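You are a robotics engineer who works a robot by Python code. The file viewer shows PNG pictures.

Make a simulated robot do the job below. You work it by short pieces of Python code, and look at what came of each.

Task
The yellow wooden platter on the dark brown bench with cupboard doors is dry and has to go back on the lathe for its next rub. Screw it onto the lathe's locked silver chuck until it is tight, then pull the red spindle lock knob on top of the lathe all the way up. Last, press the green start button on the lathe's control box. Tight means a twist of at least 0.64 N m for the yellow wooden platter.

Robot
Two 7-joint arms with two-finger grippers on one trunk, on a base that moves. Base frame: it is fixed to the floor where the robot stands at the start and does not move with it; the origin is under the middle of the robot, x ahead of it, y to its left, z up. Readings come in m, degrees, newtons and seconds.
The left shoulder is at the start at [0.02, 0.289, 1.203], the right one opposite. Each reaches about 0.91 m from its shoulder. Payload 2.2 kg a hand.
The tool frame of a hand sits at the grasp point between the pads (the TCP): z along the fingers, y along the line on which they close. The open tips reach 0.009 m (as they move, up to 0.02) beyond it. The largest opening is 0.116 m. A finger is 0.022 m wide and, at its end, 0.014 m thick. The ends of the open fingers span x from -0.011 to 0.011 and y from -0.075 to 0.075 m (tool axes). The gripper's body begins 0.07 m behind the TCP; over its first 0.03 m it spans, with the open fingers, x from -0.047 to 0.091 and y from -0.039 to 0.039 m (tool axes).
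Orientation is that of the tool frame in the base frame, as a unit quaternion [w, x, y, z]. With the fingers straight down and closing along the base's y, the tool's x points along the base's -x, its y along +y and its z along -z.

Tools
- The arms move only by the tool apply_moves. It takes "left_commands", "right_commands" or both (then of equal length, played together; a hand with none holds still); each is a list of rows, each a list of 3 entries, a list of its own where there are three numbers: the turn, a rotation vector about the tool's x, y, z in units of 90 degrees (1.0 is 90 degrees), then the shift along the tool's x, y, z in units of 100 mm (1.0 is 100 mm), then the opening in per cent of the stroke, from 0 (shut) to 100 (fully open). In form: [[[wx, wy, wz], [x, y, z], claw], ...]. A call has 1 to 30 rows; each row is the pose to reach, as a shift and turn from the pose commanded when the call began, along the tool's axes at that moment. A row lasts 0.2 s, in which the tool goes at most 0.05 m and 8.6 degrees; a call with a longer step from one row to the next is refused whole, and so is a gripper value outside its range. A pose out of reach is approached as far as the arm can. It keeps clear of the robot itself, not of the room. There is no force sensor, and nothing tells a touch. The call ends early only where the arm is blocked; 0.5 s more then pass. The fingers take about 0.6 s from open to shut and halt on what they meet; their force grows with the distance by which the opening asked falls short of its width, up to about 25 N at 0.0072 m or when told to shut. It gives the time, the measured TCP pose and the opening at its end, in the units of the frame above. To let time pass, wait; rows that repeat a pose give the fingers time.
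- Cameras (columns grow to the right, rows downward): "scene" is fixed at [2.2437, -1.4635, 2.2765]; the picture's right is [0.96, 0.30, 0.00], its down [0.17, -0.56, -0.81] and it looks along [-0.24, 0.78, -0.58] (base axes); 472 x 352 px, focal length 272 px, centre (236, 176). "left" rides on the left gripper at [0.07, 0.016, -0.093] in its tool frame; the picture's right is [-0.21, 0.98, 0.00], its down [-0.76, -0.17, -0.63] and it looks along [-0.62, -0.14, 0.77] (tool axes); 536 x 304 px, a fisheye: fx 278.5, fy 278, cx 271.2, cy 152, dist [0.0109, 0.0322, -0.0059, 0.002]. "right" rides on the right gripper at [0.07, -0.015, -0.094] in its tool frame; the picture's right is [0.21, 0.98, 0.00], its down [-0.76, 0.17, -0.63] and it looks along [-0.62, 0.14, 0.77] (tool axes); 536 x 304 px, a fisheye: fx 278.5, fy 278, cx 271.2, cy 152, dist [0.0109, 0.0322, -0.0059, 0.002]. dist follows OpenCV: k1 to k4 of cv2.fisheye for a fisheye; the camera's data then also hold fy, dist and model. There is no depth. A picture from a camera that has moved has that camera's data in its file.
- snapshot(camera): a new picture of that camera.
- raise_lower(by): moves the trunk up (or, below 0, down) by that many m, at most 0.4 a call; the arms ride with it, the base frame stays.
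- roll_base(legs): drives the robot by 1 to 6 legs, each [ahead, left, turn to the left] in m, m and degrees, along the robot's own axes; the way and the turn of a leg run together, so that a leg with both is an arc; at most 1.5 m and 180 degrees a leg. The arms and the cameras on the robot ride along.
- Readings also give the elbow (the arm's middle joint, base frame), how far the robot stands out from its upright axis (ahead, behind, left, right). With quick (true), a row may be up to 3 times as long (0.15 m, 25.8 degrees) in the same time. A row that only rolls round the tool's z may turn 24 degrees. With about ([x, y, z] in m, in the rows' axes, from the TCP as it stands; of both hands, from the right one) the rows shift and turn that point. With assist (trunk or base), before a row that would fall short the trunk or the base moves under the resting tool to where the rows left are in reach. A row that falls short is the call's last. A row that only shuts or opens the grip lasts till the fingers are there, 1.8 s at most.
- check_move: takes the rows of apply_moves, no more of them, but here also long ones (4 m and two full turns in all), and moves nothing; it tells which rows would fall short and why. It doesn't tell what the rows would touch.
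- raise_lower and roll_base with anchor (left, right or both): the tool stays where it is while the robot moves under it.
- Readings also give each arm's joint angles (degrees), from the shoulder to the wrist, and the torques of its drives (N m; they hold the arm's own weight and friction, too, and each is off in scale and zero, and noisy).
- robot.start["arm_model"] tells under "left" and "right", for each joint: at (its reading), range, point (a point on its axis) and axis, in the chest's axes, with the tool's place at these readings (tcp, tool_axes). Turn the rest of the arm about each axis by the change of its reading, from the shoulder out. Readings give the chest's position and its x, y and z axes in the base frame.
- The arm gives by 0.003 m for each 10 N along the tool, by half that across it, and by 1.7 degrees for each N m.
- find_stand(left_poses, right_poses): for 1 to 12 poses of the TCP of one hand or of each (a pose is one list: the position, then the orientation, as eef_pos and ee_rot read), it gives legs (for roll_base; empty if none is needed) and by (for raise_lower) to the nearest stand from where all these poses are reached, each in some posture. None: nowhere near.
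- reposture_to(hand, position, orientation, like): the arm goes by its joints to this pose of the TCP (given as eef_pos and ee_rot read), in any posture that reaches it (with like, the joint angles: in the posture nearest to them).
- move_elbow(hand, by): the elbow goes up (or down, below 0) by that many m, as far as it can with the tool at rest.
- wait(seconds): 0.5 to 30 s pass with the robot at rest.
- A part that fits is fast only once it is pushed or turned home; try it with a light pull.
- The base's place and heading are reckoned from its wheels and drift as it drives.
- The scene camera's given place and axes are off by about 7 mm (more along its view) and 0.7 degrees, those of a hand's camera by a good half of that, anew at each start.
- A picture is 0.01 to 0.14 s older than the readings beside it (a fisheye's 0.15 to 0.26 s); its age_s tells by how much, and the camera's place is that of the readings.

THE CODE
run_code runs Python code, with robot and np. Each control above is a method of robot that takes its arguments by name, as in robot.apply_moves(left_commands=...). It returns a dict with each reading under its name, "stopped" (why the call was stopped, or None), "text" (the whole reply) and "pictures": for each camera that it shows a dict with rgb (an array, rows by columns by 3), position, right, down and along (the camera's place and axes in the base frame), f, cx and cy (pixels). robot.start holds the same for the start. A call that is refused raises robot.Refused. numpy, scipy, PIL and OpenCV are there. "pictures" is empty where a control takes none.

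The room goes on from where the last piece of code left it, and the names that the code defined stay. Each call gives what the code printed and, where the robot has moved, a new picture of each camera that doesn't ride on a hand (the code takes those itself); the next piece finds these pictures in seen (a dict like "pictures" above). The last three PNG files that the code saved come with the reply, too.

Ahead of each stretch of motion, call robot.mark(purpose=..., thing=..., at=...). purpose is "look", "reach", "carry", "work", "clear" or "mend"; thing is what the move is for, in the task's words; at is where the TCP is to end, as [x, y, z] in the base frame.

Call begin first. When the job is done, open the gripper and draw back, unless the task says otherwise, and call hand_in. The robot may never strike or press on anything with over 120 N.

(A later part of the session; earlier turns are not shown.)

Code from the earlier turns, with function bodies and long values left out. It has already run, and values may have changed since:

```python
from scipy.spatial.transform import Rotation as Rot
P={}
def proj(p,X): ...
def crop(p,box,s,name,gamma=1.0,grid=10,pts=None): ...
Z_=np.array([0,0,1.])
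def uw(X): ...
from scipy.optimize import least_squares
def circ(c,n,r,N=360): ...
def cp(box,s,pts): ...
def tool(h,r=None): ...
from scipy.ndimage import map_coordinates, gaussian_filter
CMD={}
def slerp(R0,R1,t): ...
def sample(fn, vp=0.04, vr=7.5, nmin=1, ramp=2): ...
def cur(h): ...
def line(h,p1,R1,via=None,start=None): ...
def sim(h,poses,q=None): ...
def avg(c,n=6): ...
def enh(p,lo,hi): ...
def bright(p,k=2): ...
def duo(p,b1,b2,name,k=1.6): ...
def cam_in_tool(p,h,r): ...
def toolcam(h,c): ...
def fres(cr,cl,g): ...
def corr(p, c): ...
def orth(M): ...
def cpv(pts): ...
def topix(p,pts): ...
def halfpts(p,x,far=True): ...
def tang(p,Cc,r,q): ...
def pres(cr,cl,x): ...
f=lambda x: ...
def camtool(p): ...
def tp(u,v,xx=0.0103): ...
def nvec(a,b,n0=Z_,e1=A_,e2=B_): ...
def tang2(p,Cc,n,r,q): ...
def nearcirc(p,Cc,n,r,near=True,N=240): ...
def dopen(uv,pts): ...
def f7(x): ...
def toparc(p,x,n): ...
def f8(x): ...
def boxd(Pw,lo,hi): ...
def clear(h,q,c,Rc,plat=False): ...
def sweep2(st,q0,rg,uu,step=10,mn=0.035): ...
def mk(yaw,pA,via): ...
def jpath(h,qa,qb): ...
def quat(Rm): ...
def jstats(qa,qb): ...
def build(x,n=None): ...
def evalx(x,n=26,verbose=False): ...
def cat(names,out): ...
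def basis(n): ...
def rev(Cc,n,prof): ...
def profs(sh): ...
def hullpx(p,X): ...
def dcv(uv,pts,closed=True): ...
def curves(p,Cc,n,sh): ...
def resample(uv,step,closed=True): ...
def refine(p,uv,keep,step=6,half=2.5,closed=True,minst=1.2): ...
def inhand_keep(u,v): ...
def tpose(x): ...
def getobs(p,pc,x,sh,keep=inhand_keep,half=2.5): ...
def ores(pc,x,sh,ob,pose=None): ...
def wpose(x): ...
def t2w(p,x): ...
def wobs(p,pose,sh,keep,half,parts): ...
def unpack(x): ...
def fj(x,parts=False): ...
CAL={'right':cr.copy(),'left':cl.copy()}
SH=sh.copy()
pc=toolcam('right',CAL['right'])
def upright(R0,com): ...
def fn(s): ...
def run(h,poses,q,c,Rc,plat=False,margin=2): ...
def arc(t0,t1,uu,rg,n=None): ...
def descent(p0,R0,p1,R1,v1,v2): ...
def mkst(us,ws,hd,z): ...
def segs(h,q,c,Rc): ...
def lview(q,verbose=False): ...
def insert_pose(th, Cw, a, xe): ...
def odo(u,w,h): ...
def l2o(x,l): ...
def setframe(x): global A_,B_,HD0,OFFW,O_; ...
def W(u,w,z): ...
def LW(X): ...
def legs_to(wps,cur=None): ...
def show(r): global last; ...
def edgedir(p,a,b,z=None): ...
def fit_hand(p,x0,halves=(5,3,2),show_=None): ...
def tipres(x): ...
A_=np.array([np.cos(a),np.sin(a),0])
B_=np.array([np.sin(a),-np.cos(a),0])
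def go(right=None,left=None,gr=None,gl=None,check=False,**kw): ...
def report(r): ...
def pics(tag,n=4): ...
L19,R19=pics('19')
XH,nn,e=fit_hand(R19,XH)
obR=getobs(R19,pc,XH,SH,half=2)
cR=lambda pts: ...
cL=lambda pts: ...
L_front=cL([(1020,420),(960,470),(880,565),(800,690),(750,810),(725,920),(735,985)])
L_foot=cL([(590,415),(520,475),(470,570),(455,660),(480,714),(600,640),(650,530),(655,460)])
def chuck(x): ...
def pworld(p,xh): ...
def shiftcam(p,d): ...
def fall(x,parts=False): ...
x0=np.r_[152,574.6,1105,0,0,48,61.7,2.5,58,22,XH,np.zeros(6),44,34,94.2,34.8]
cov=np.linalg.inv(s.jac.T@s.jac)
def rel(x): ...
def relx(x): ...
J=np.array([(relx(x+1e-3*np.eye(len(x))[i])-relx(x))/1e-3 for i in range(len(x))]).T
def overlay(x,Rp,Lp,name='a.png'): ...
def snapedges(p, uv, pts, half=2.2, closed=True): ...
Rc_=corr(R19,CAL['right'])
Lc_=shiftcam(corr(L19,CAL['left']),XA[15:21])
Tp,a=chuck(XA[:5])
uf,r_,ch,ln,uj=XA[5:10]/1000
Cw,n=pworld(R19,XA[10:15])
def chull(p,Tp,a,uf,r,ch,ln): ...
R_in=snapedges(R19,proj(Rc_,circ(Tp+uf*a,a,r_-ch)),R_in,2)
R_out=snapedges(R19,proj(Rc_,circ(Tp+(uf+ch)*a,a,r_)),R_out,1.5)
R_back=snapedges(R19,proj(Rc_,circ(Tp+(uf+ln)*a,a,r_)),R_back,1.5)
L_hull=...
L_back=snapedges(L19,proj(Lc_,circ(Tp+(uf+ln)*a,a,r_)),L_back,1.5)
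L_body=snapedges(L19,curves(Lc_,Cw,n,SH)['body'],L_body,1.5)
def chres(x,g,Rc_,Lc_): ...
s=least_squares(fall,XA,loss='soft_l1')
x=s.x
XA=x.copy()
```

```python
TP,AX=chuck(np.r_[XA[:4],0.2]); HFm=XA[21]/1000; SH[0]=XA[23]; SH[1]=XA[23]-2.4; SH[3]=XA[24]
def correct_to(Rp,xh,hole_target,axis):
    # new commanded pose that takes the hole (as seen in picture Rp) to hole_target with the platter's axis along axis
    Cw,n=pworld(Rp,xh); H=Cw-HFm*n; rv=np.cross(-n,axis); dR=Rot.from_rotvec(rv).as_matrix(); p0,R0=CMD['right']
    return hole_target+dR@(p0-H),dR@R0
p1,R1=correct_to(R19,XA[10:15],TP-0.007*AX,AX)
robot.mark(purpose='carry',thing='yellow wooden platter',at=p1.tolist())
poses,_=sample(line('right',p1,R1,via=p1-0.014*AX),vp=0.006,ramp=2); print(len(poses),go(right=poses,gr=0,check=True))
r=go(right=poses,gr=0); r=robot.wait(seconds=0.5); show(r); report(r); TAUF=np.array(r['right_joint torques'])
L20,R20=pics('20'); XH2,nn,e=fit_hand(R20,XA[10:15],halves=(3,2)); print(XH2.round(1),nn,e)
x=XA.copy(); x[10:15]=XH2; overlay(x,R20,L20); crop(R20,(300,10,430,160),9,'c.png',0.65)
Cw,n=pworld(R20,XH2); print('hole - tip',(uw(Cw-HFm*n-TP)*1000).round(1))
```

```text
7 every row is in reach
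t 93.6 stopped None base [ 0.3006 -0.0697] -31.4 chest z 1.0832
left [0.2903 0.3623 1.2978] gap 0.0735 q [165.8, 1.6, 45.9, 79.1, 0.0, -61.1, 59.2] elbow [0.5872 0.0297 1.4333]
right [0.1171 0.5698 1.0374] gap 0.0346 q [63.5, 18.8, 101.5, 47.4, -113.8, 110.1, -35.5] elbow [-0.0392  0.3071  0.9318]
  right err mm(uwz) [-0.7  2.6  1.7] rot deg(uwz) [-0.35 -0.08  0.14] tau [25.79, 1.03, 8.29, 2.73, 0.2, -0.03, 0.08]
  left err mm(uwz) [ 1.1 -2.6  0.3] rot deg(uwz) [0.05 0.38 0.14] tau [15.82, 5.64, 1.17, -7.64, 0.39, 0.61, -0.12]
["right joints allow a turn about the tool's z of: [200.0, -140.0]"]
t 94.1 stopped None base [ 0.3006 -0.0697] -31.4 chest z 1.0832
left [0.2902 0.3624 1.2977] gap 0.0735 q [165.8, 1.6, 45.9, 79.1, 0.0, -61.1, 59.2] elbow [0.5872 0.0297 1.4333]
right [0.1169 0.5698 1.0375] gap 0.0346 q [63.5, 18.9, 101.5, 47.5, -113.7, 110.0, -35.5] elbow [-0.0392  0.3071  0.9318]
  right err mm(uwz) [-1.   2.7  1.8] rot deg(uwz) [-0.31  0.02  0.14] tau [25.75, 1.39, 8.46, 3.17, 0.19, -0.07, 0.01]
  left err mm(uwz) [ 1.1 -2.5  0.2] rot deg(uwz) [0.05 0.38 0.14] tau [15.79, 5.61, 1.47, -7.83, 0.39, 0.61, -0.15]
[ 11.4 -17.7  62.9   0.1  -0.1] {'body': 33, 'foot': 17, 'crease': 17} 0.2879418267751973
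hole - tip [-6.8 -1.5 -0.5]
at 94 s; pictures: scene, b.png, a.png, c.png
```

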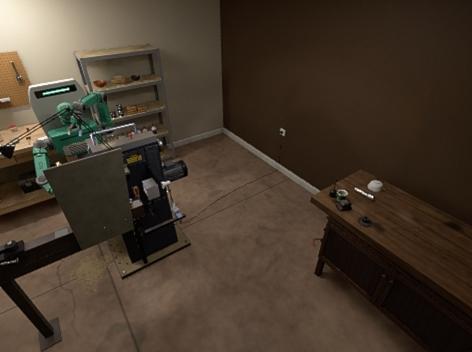

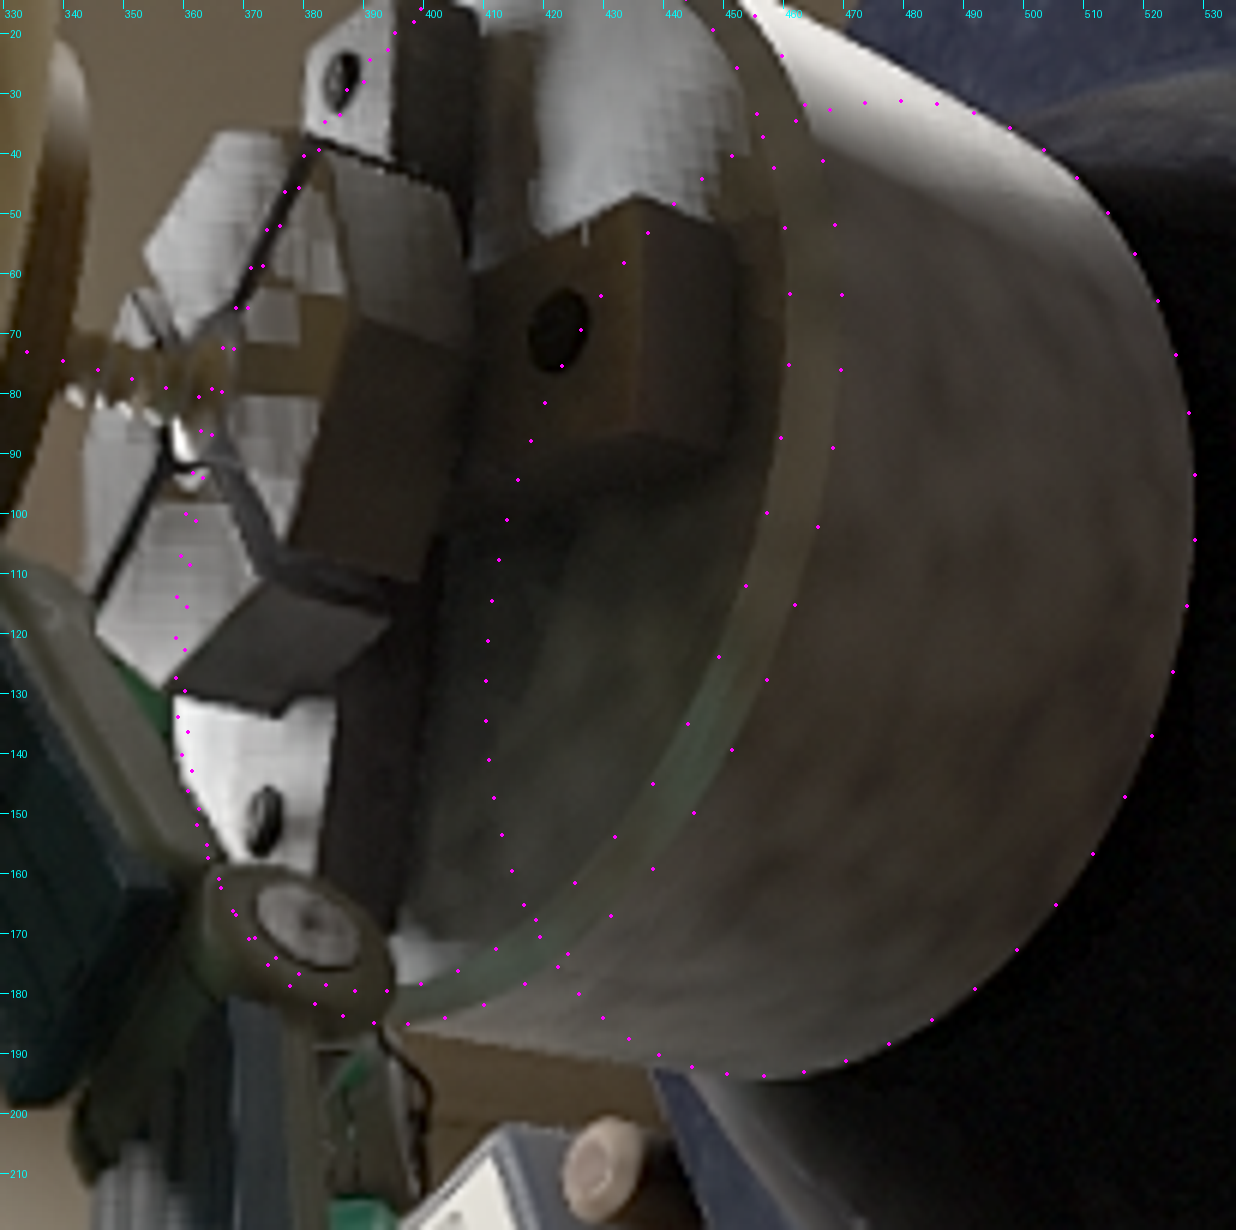

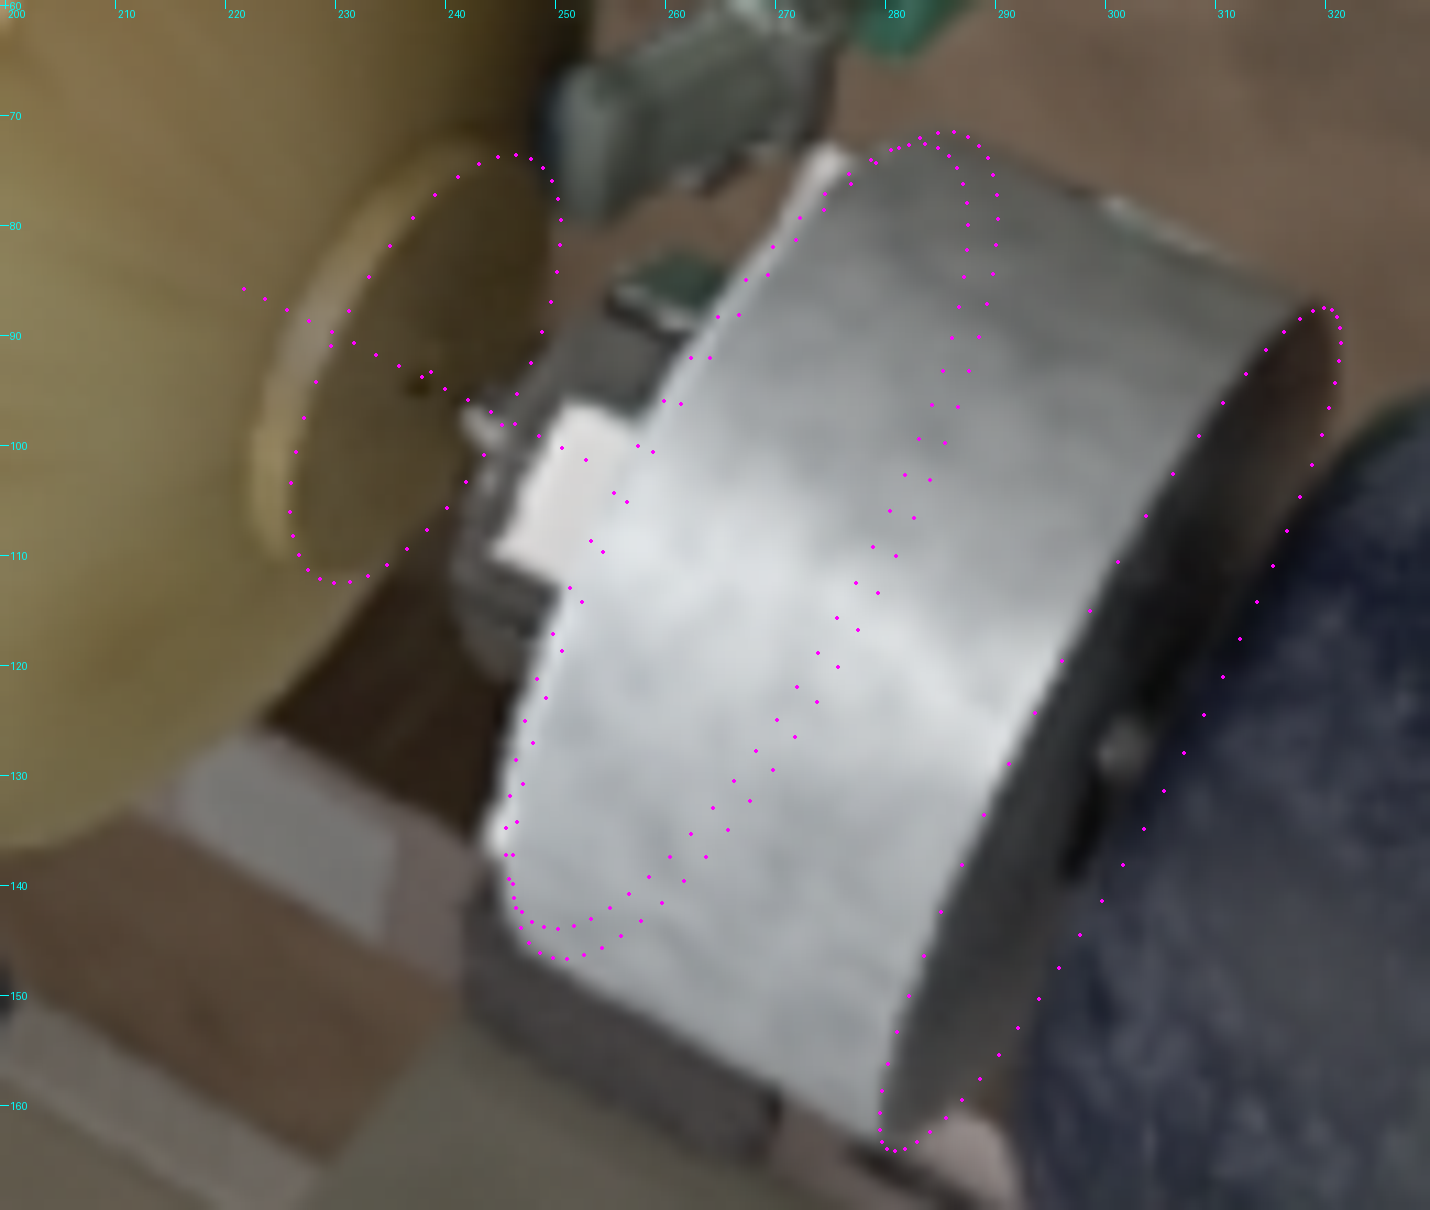

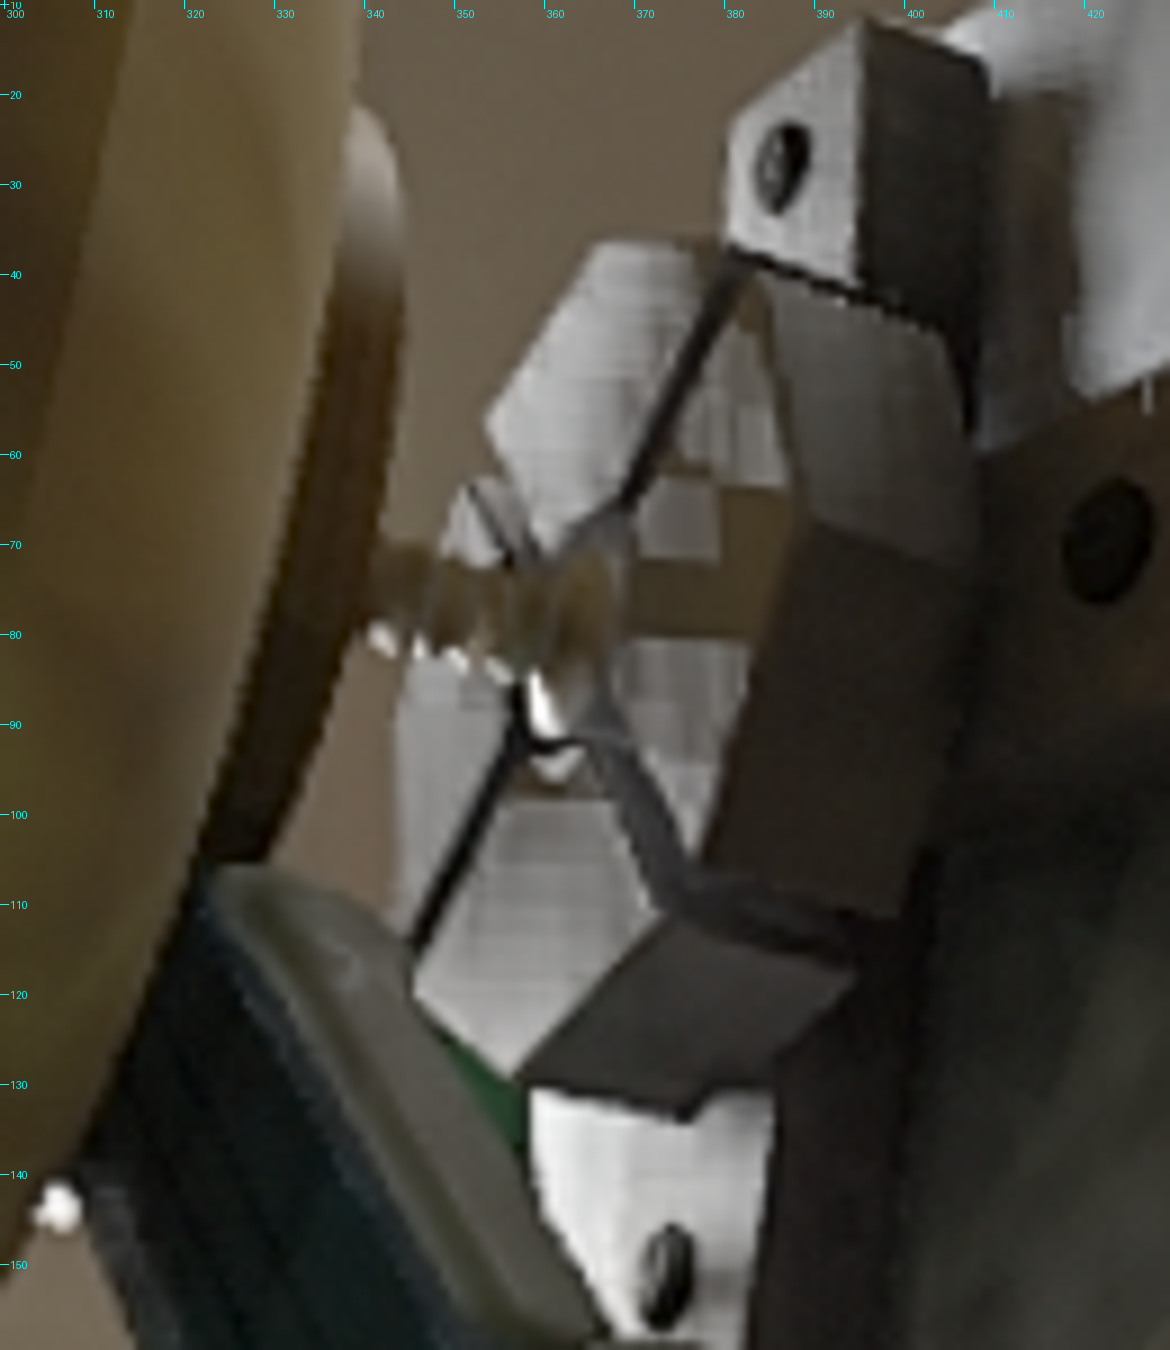

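```python
def chuck_from_right(Rp):
    # small shift of the right camera that lays the chuck model on its edges (removes pose noise)
    Rc_=corr(Rp,CAL['right']); Tp,a=chuck(XA[:5]); uf,r_,ch,ln,uj=XA[5:10]/1000; d=np.zeros(3)
    for hf in (4,2):
        q=shiftcam(Rc_,np.r_[d,0,0,0]); hull=chull(q,Tp,a,uf,r_,ch,ln); cx=proj(q,Tp+(uf+0.01)*a)[0][0]
        e=refine(Rp,hull,lambda u,v:u>cx,step=8,half=hf,minst=2)
        f=lambda d:np.r_[dcv(chull(shiftcam(Rc_,np.r_[d,0,0,0]),Tp,a,uf,r_,ch,ln),e)/0.6,d/1.0]
        s=least_squares(f,d,loss='cauchy',diff_step=None,x_scale=1); d=s.x
    return d,len(e)
def state(Rp,xh0,verbose=True):
    xh,nn,e=fit_hand(Rp,xh0,halves=(5,3,2)); d,ne=chuck_from_right(Rp); Cw,n=pworld(Rp,xh); Cw=Cw+d/1000
    if verbose: print('in hand',xh.round(1),'fit',round(e,2),'cam shift',uw(d).round(1),ne,'| hole - tip',(uw(Cw-HFm*n-TP)*1000).round(1),'tilt',np.degrees(uw(-n-AX))[1:].round(1))
    return xh,Cw,n,d
state(R19,XH2); xh,Cw,n,d=state(R20,XH2)
p1,R1=correct_to(R20,xh,TP+0.0035*AX-d/1000,AX)
robot.mark(purpose='carry',thing='yellow wooden platter',at=p1.tolist())
poses,_=sample(line('right',p1,R1,via=p1-0.008*AX),vp=0.0025,ramp=1); print(len(poses))
r=go(right=poses,gr=0); r=robot.wait(seconds=0.5); show(r); report(r)
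L21,R21=pics('21'); xh,Cw,n,d=state(R21,xh)
x=XA.copy(); x[10:15]=xh; overlay(x,R21,L21); crop(R21,(300,10,430,160),9,'c.png',0.65)
```

```text
in hand [ 11.8 -17.7  63.1   0.   -0.4] fit 0.32 cam shift [ 0.5 -0.3  0.2] 27 | hole - tip [-31.9   4.2   4.7] tilt [-0.3  1. ]
in hand [ 11.4 -17.7  63.    0.   -0.3] fit 0.33 cam shift [0.3 0.3 0.4] 43 | hole - tip [-6.5 -1.   0.1] tilt [-0.   0.2]
5
t 95.5 stopped None base [ 0.3006 -0.0697] -31.4 chest z 1.0832
left [0.2901 0.3623 1.2978] gap 0.0735 q [165.8, 1.6, 45.9, 79.1, 0.0, -61.1, 59.3] elbow [0.5872 0.0297 1.4333]
right [0.1276 0.5698 1.0368] gap 0.0346 q [63.8, 17.6, 101.1, 46.5, -113.6, 110.1, -35.8] elbow [-0.0296  0.3045  0.9325]
  right err mm(uwz) [-0.1  1.6  1.2] rot deg(uwz) [-0.31  0.21  0.16] tau [26.08, 0.83, 7.91, 2.92, 0.13, -0.09, -0.03]
  left err mm(uwz) [ 1.  -2.6  0.3] rot deg(uwz) [0.05 0.38 0.14] tau [15.95, 5.51, 1.35, -7.77, 0.4, 0.62, -0.16]
["right joints allow a turn about the tool's z of: [210.0, -140.0]"]
t 96.0 stopped None base [ 0.3006 -0.0697] -31.4 chest z 1.0832
left [0.2902 0.3624 1.2978] gap 0.0735 q [165.8, 1.6, 45.9, 79.1, 0.0, -61.1, 59.3] elbow [0.5872 0.0297 1.4333]
right [0.1277 0.5699 1.0367] gap 0.0346 q [63.8, 17.6, 101.1, 46.5, -113.6, 110.1, -35.8] elbow [-0.0296  0.3045  0.9325]
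  right err mm(uwz) [-0.   1.7  1.1] rot deg(uwz) [-0.31  0.21  0.16] tau [25.51, 1.31, 8.07, 3.31, 0.13, -0.13, -0.03]
  left err mm(uwz) [ 1.1 -2.5  0.3] rot deg(uwz) [0.05 0.38 0.14] tau [15.87, 5.59, 1.1, -7.79, 0.37, 0.6, -0.16]
in hand [ 11.7 -17.7  63.    0.   -0.3] fit 0.4 cam shift [-0.5 -1.1 -0.3] 41 | hole - tip [ 3.  -0.2  0.3] tilt [0.  0.3]
at 96 s; pictures: scene, b.png, a.png, c.png
```

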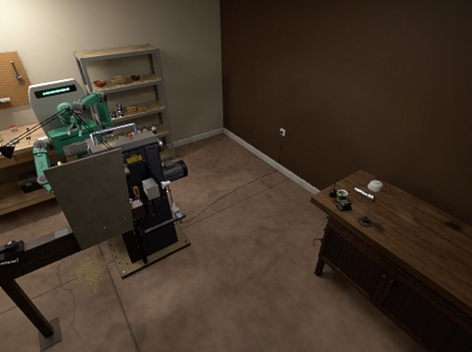

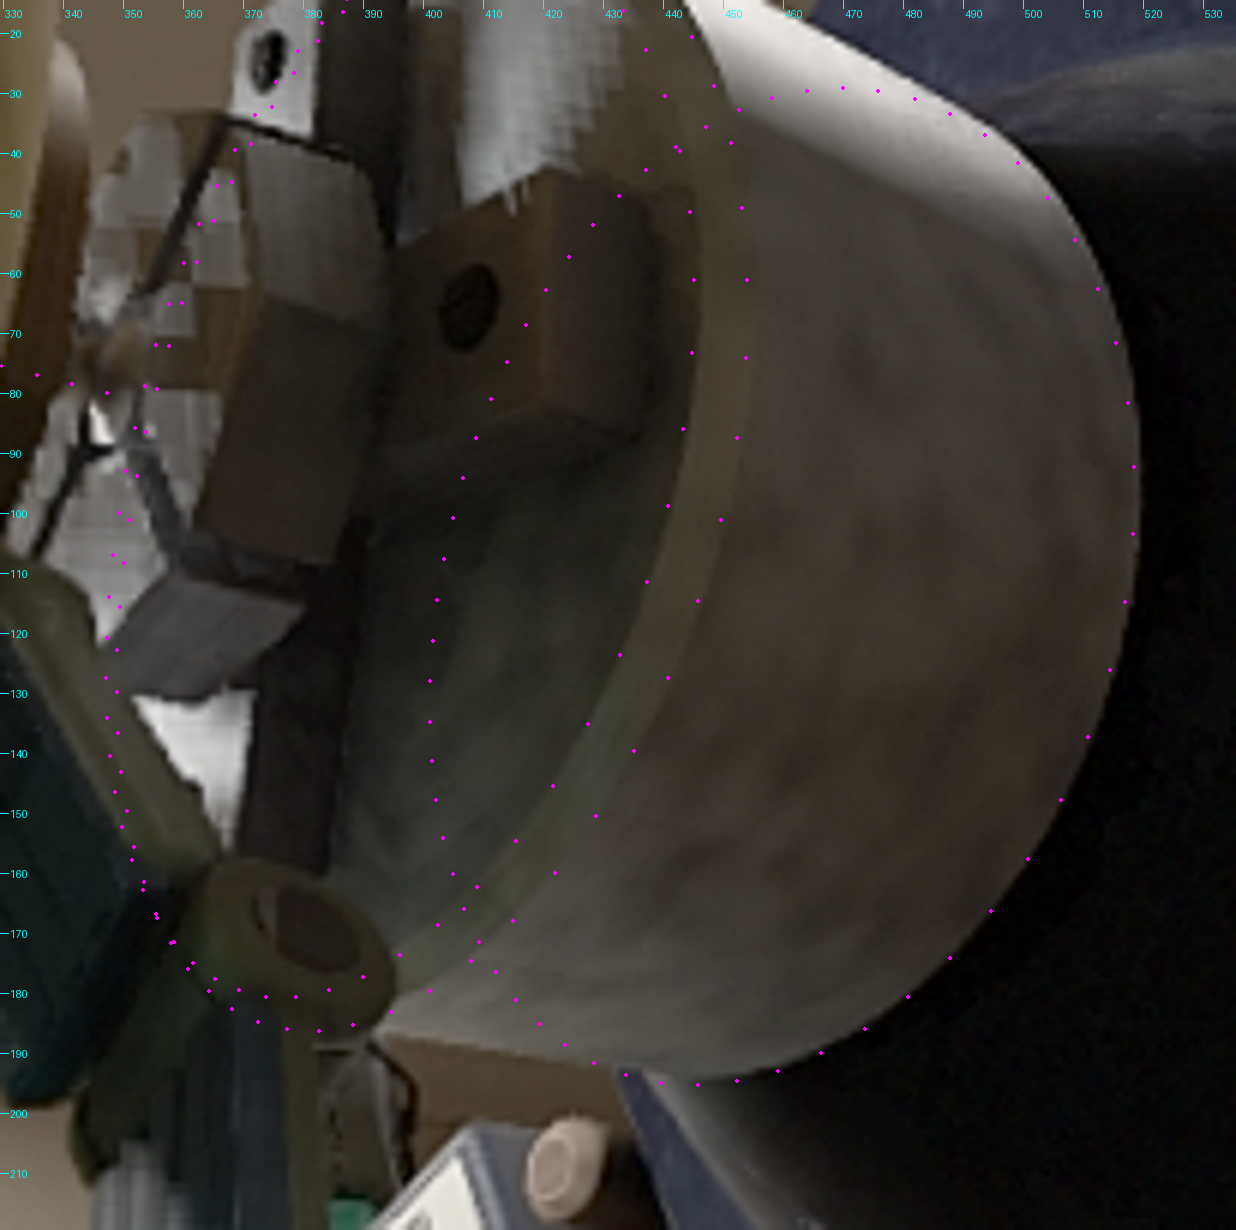

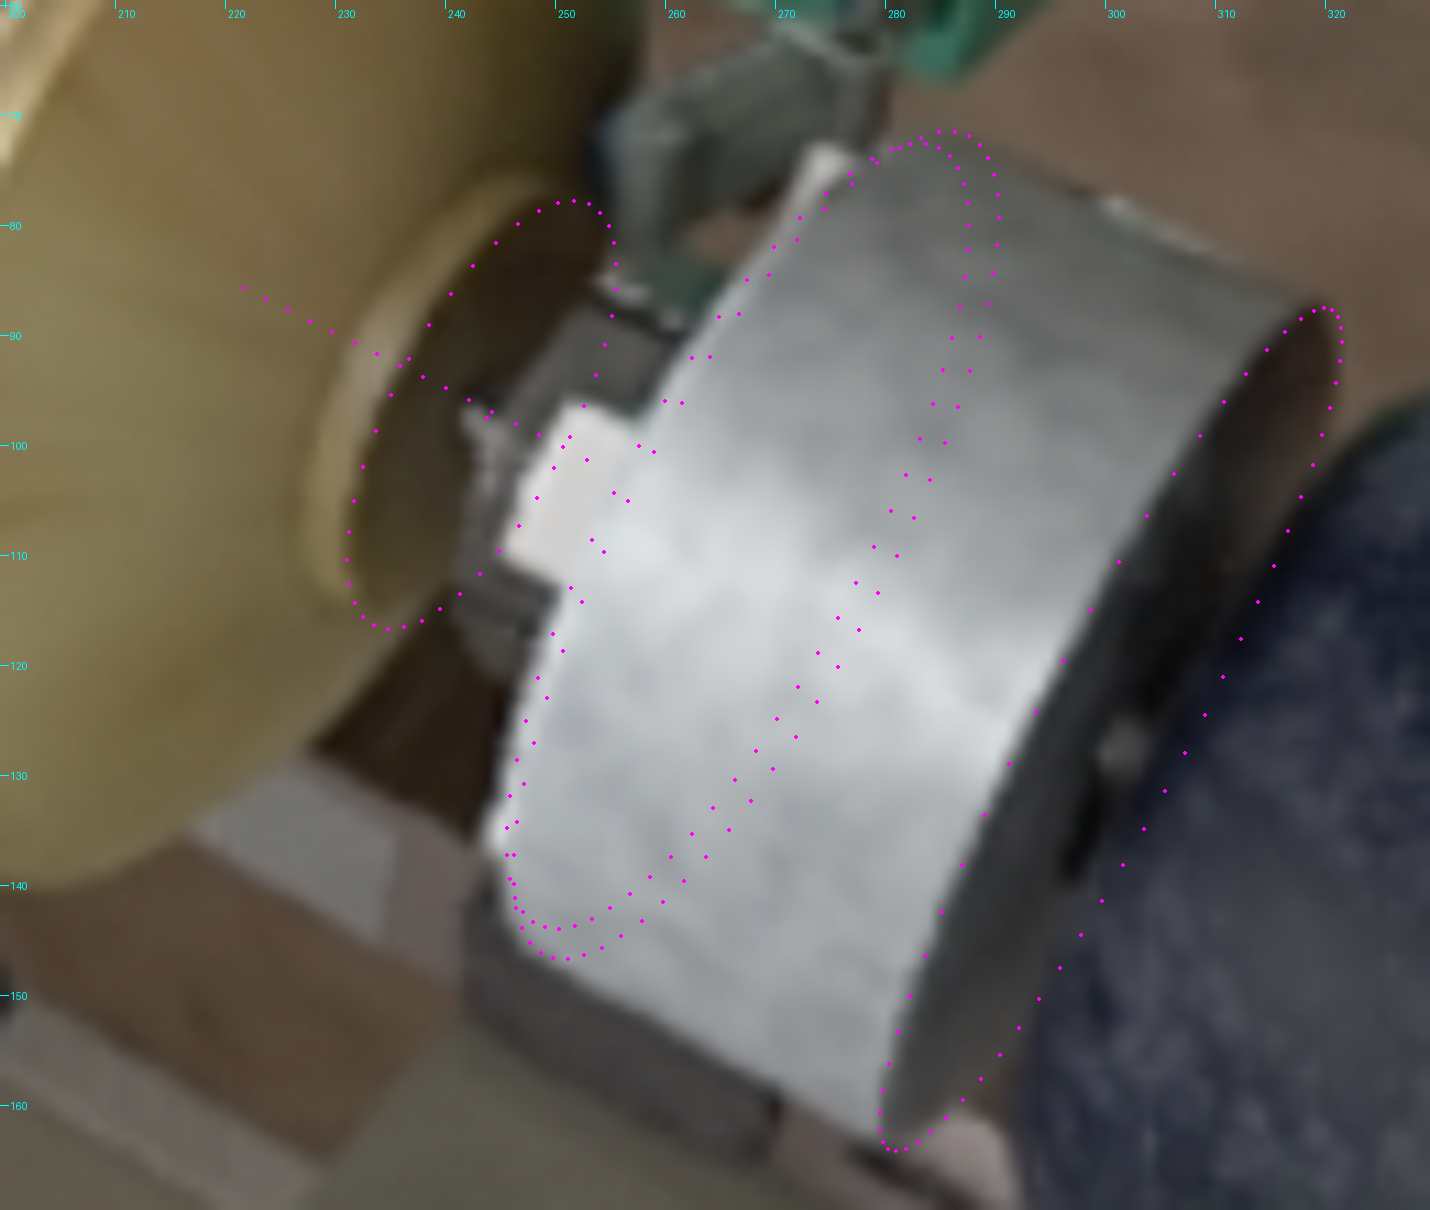

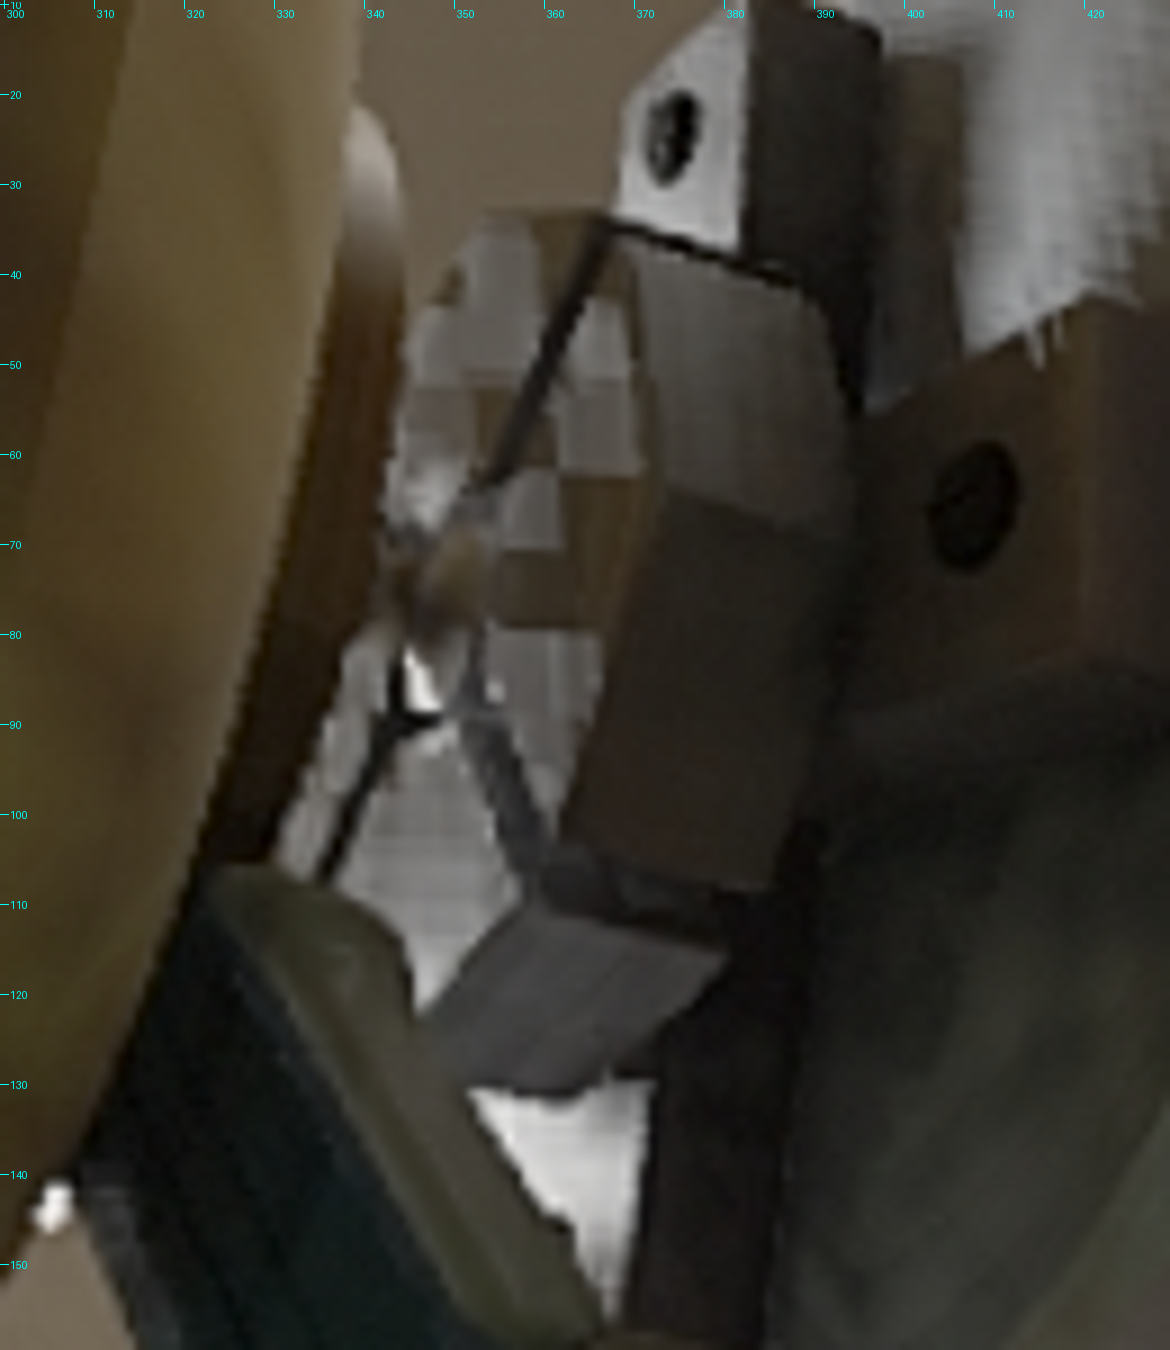

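```python
def pics(tag,n=4):
    for h in('left','right'):
        p=avg(h,n); p['hand']=h; pos,Rt=tool(h); pt,Rc2=camtool(p); p['dtcp']=pos-pt; P[h+tag]=p
    return P['left'+tag],P['right'+tag]
R19['dtcp']=W(0.0933,0.5748,1.0422)-camtool(R19)[0]; R20['dtcp']=W(0.1169,0.5698,1.0375)-camtool(R20)[0]; R21['dtcp']=W(0.1277,0.5699,1.0367)-camtool(R21)[0]
print([(uw(p['dtcp'])*1000).round(1) for p in (R19,R20,R21)])
D19=R19['dtcp'].copy()
def chuck_from_right(Rp,show_=None):
    Rc_=corr(Rp,CAL['right']); Tp,a=chuck(XA[:5]); uf,r_,ch,ln,uj=XA[5:10]/1000; d0=(Rp['dtcp']-D19)*1000; d=d0.copy()
    for hf in (5,3,2):
        q=shiftcam(Rc_,np.r_[d,0,0,0]); hull=chull(q,Tp,a,uf,r_,ch,ln); cx=proj(q,Tp+(uf+0.012)*a)[0][0]
        e=refine(Rp,hull,lambda u,v:u>cx,step=6,half=hf,minst=1.5)
        f=lambda d:np.r_[dcv(chull(shiftcam(Rc_,np.r_[d,0,0,0]),Tp,a,uf,r_,ch,ln),e)/0.6,(d-d0)/2.0]
        s=least_squares(f,d,loss='soft_l1',x_scale=1); d=s.x
    if show_:
        q=shiftcam(Rc_,np.r_[d,0,0,0]); crop(Rp,(300,0,536,220),5,show_,0.6,pts=np.concatenate([e,proj(q,np.concatenate([circ(Tp+uf*a,a,r_-ch,60),[Tp+t*a for t in np.arange(0,0.021,0.004)]]))]))
    return d,(len(e),round(float(np.median(np.abs(s.fun)))*0.6,2),uw(d-d0).round(1).tolist())
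def state(Rp,xh0,show_=None):
    xh,nn,e=fit_hand(Rp,xh0,halves=(5,3,2)); d,ne=chuck_from_right(Rp,show_); Cw,n=pworld(Rp,xh); Cw=Cw+d/1000
    print('in hand',xh.round(1),'fit',round(e,2),'chuck fit',ne,'| hole - tip',(uw(Cw-HFm*n-TP)*1000).round(1),'tilt',np.degrees(uw(-n-AX))[1:].round(1))
    return xh,Cw,n,d
for p in (R19,R20): state(p,xh)
xh,Cw,n,d=state(R21,xh,'a.png')
```

```text
[array([ 2. , -1. , -0.3]), array([ 1. , -0.6, -0.7]), array([ 1.2, -2.3, -2.4])]
in hand [ 11.8 -17.7  63.2   0.   -0.4] fit 0.27 chuck fit (36, 0.1, [0.6, -0.2, 0.2]) | hole - tip [-31.7   4.2   4.8] tilt [-0.3  1. ]
in hand [ 11.4 -17.7  62.9   0.1  -0.2] fit 0.3 chuck fit (56, 0.08, [1.2, -0.1, 0.7]) | hole - tip [-6.7 -1.  -0.1] tilt [-0.1  0.1]
in hand [ 11.5 -17.7  62.9   0.1  -0.1] fit 0.29 chuck fit (54, 0.1, [0.2, 0.2, 1.7]) | hole - tip [ 3.  -0.5  0.1] tilt [-0.2  0.2]
at 96 s; pictures: a.png
```

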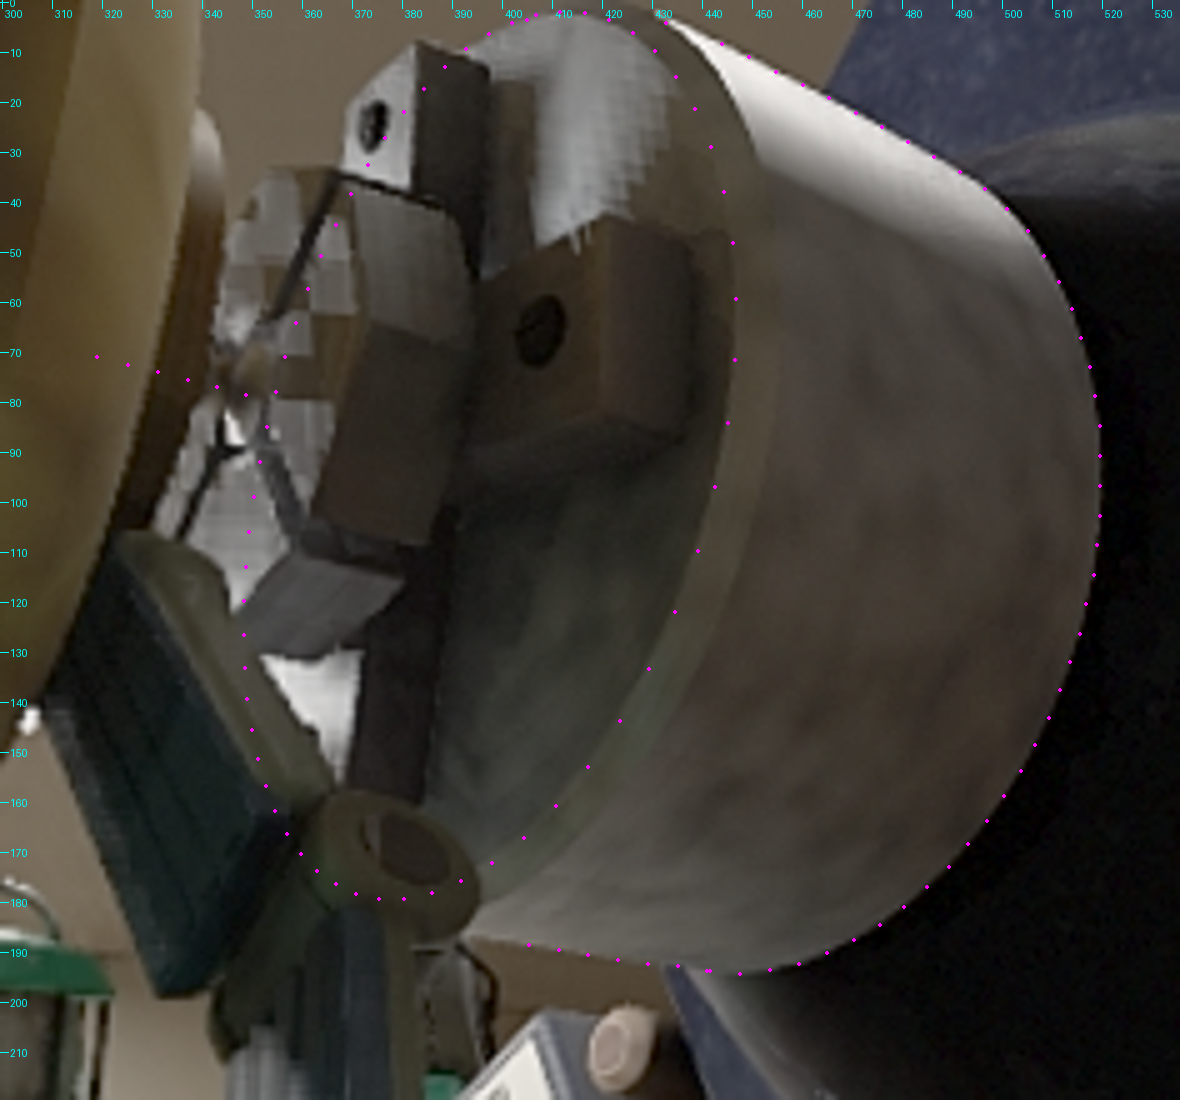

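```python
p0,R0=CMD['right']; p1=p0+0.0045*AX+0.0008*B_
robot.mark(purpose='carry',thing='yellow wooden platter',at=p1.tolist())
poses,_=sample(line('right',p1,R0,via=p0+0.0008*B_+0.001*AX),vp=0.002,ramp=1); print(len(poses))
r=go(right=poses,gr=0); r=robot.wait(seconds=0.5); show(r); report(r)
L22,R22=pics('22'); xh,Cw,n,d=state(R22,xh,'a.png'); crop(L22,(160,20,330,170),8,'b.png',0.75)
```

```text
4
t 96.9 stopped None base [ 0.3006 -0.0697] -31.4 chest z 1.0833
left [0.2901 0.3619 1.2979] gap 0.0735 q [165.8, 1.6, 45.9, 79.1, 0.0, -61.1, 59.3] elbow [0.5865 0.0289 1.4326]
right [0.1309 0.5709 1.0369] gap 0.0346 q [64.0, 16.6, 101.0, 45.1, -113.5, 110.5, -35.4] elbow [-0.0254  0.31    0.9337]
  right err mm(uwz) [-1.3  1.9  1.3] rot deg(uwz) [-0.63  0.32  0.31] tau [25.81, 0.72, 7.88, 2.51, 0.21, -0.38, 0.03]
  left err mm(uwz) [ 1.  -3.   0.4] rot deg(uwz) [0.05 0.38 0.14] tau [15.82, 5.55, 1.42, -7.86, 0.34, 0.63, -0.15]
["right joints allow a turn about the tool's z of: [200.0, -140.0]"]
t 97.4 stopped None base [ 0.3006 -0.0697] -31.4 chest z 1.0833
left [0.2901 0.362  1.2978] gap 0.0735 q [165.8, 1.6, 45.9, 79.1, 0.0, -61.1, 59.2] elbow [0.5865 0.0289 1.4326]
right [0.131  0.5709 1.037 ] gap 0.0346 q [64.0, 16.6, 101.0, 45.1, -113.5, 110.4, -35.4] elbow [-0.0254  0.31    0.9337]
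  right err mm(uwz) [-1.2  1.9  1.4] rot deg(uwz) [-0.56  0.18  0.3 ] tau [25.54, 1.08, 7.79, 2.28, 0.34, -0.46, 0.04]
  left err mm(uwz) [ 1.  -2.9  0.3] rot deg(uwz) [0.05 0.38 0.14] tau [15.64, 5.87, 1.44, -7.67, 0.41, 0.62, -0.16]
in hand [ 11.3 -17.7  62.8   0.1  -0.2] fit 0.32 chuck fit (53, 0.12, [0.8, 0.2, 2.0]) | hole - tip [ 7.  -0.1  0.7] tilt [-0.3  0.2]
at 97 s; pictures: scene, a.png, b.png
```

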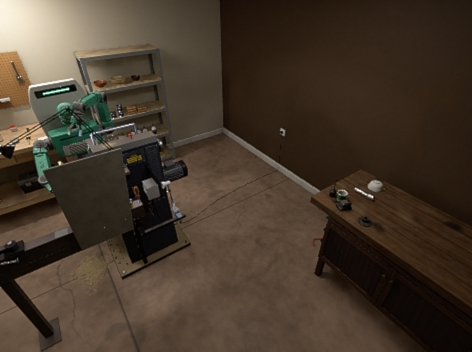

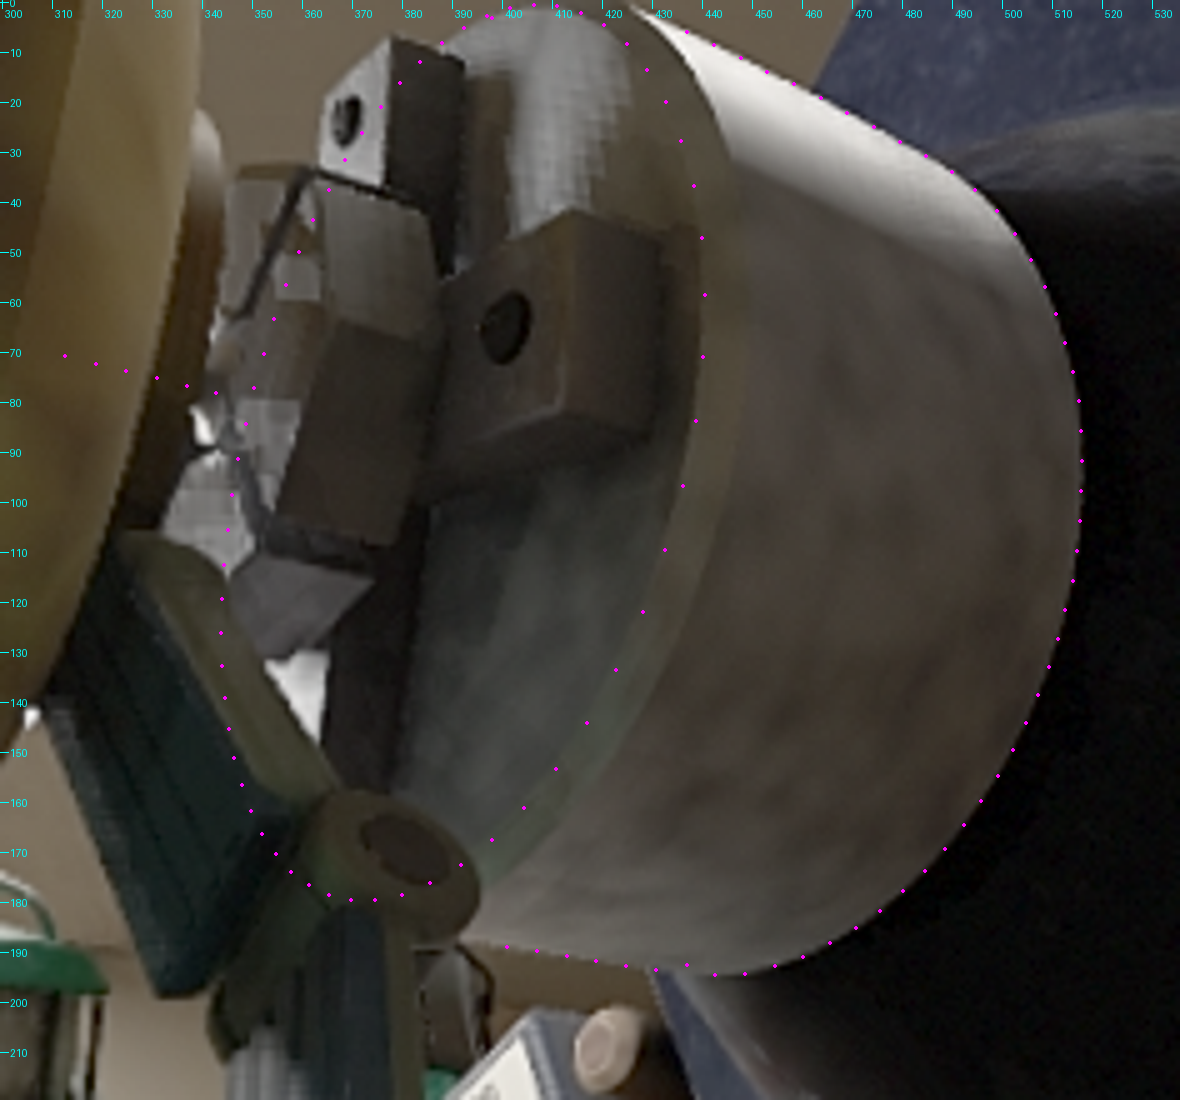

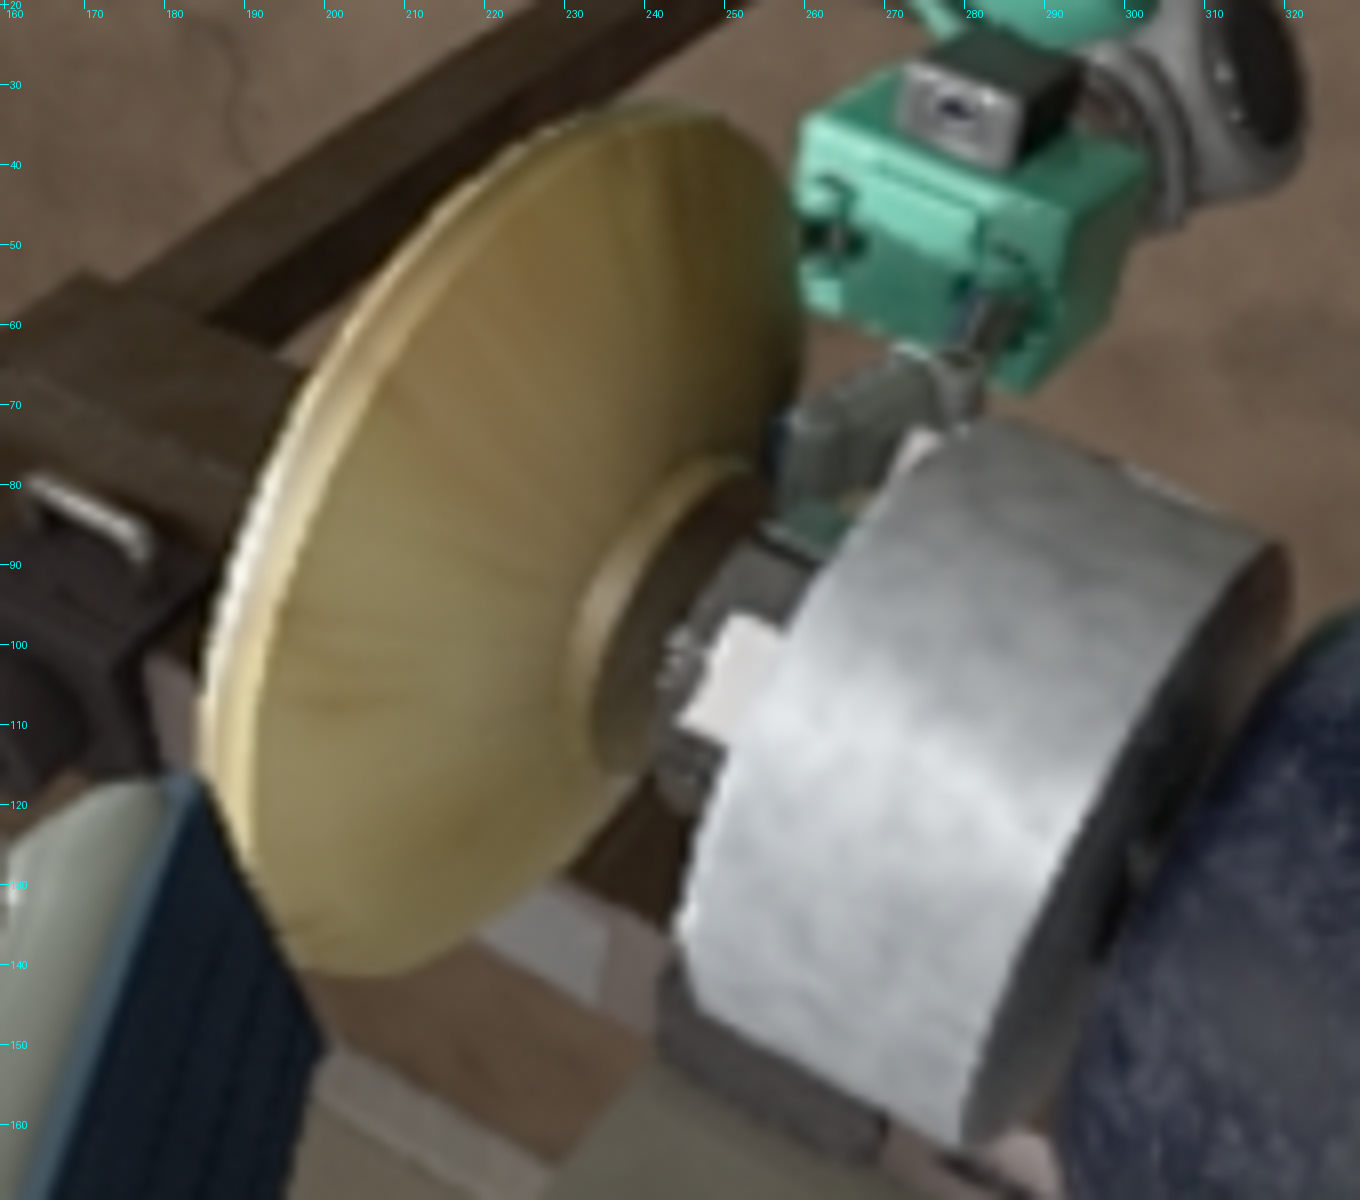

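```python
p0,R0=CMD['right']; p1=p0+0.004*AX
robot.mark(purpose='carry',thing='yellow wooden platter',at=p1.tolist())
poses,_=sample(line('right',p1,R0),vp=0.002,ramp=1); print(len(poses))
r=go(right=poses,gr=0); r=robot.wait(seconds=0.5); show(r); report(r)
L23,R23=pics('23'); xh,Cw,n,d=state(R23,xh,'a.png'); crop(L23,(160,20,330,170),8,'b.png',0.75)
```

```text
3
t 98.1 stopped None base [ 0.3006 -0.0697] -31.4 chest z 1.0833
left [0.2903 0.3623 1.2977] gap 0.0735 q [165.8, 1.6, 45.9, 79.1, 0.0, -61.1, 59.2] elbow [0.5865 0.0289 1.4326]
right [0.1323 0.572  1.0377] gap 0.0346 q [64.1, 16.3, 100.9, 45.0, -113.5, 110.4, -35.7] elbow [-0.0241  0.3077  0.9329]
  right err mm(uwz) [-3.9  3.1  2. ] rot deg(uwz) [-0.27  0.32  0.16] tau [25.37, 0.08, 7.66, 2.21, 0.29, -0.35, -0.01]
  left err mm(uwz) [ 1.1 -2.6  0.2] rot deg(uwz) [0.05 0.38 0.14] tau [15.92, 6.18, 1.19, -7.67, 0.43, 0.63, -0.19]
["right joints allow a turn about the tool's z of: [200.0, -140.0]"]
t 98.6 stopped None base [ 0.3006 -0.0697] -31.4 chest z 1.0833
left [0.2901 0.3621 1.2978] gap 0.0735 q [165.8, 1.6, 45.9, 79.1, 0.0, -61.1, 59.2] elbow [0.5865 0.0289 1.4326]
right [0.1323 0.572  1.0377] gap 0.0346 q [64.1, 16.3, 100.9, 45.0, -113.5, 110.4, -35.7] elbow [-0.0241  0.3077  0.9329]
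  right err mm(uwz) [-3.9  3.1  2. ] rot deg(uwz) [-0.27  0.32  0.16] tau [25.23, 0.52, 7.96, 2.6, 0.16, -0.4, -0.1]
  left err mm(uwz) [ 1.  -2.7  0.3] rot deg(uwz) [0.05 0.38 0.14] tau [15.85, 6.13, 1.4, -7.77, 0.36, 0.61, -0.18]
in hand [ 11.2 -17.8  63.   -0.   -0.1] fit 0.26 chuck fit (53, 0.1, [3.2, -1.2, 1.6]) | hole - tip [10.5 -0.3  1.2] tilt [-0.2  0.3]
at 99 s; pictures: scene, a.png, b.png
```

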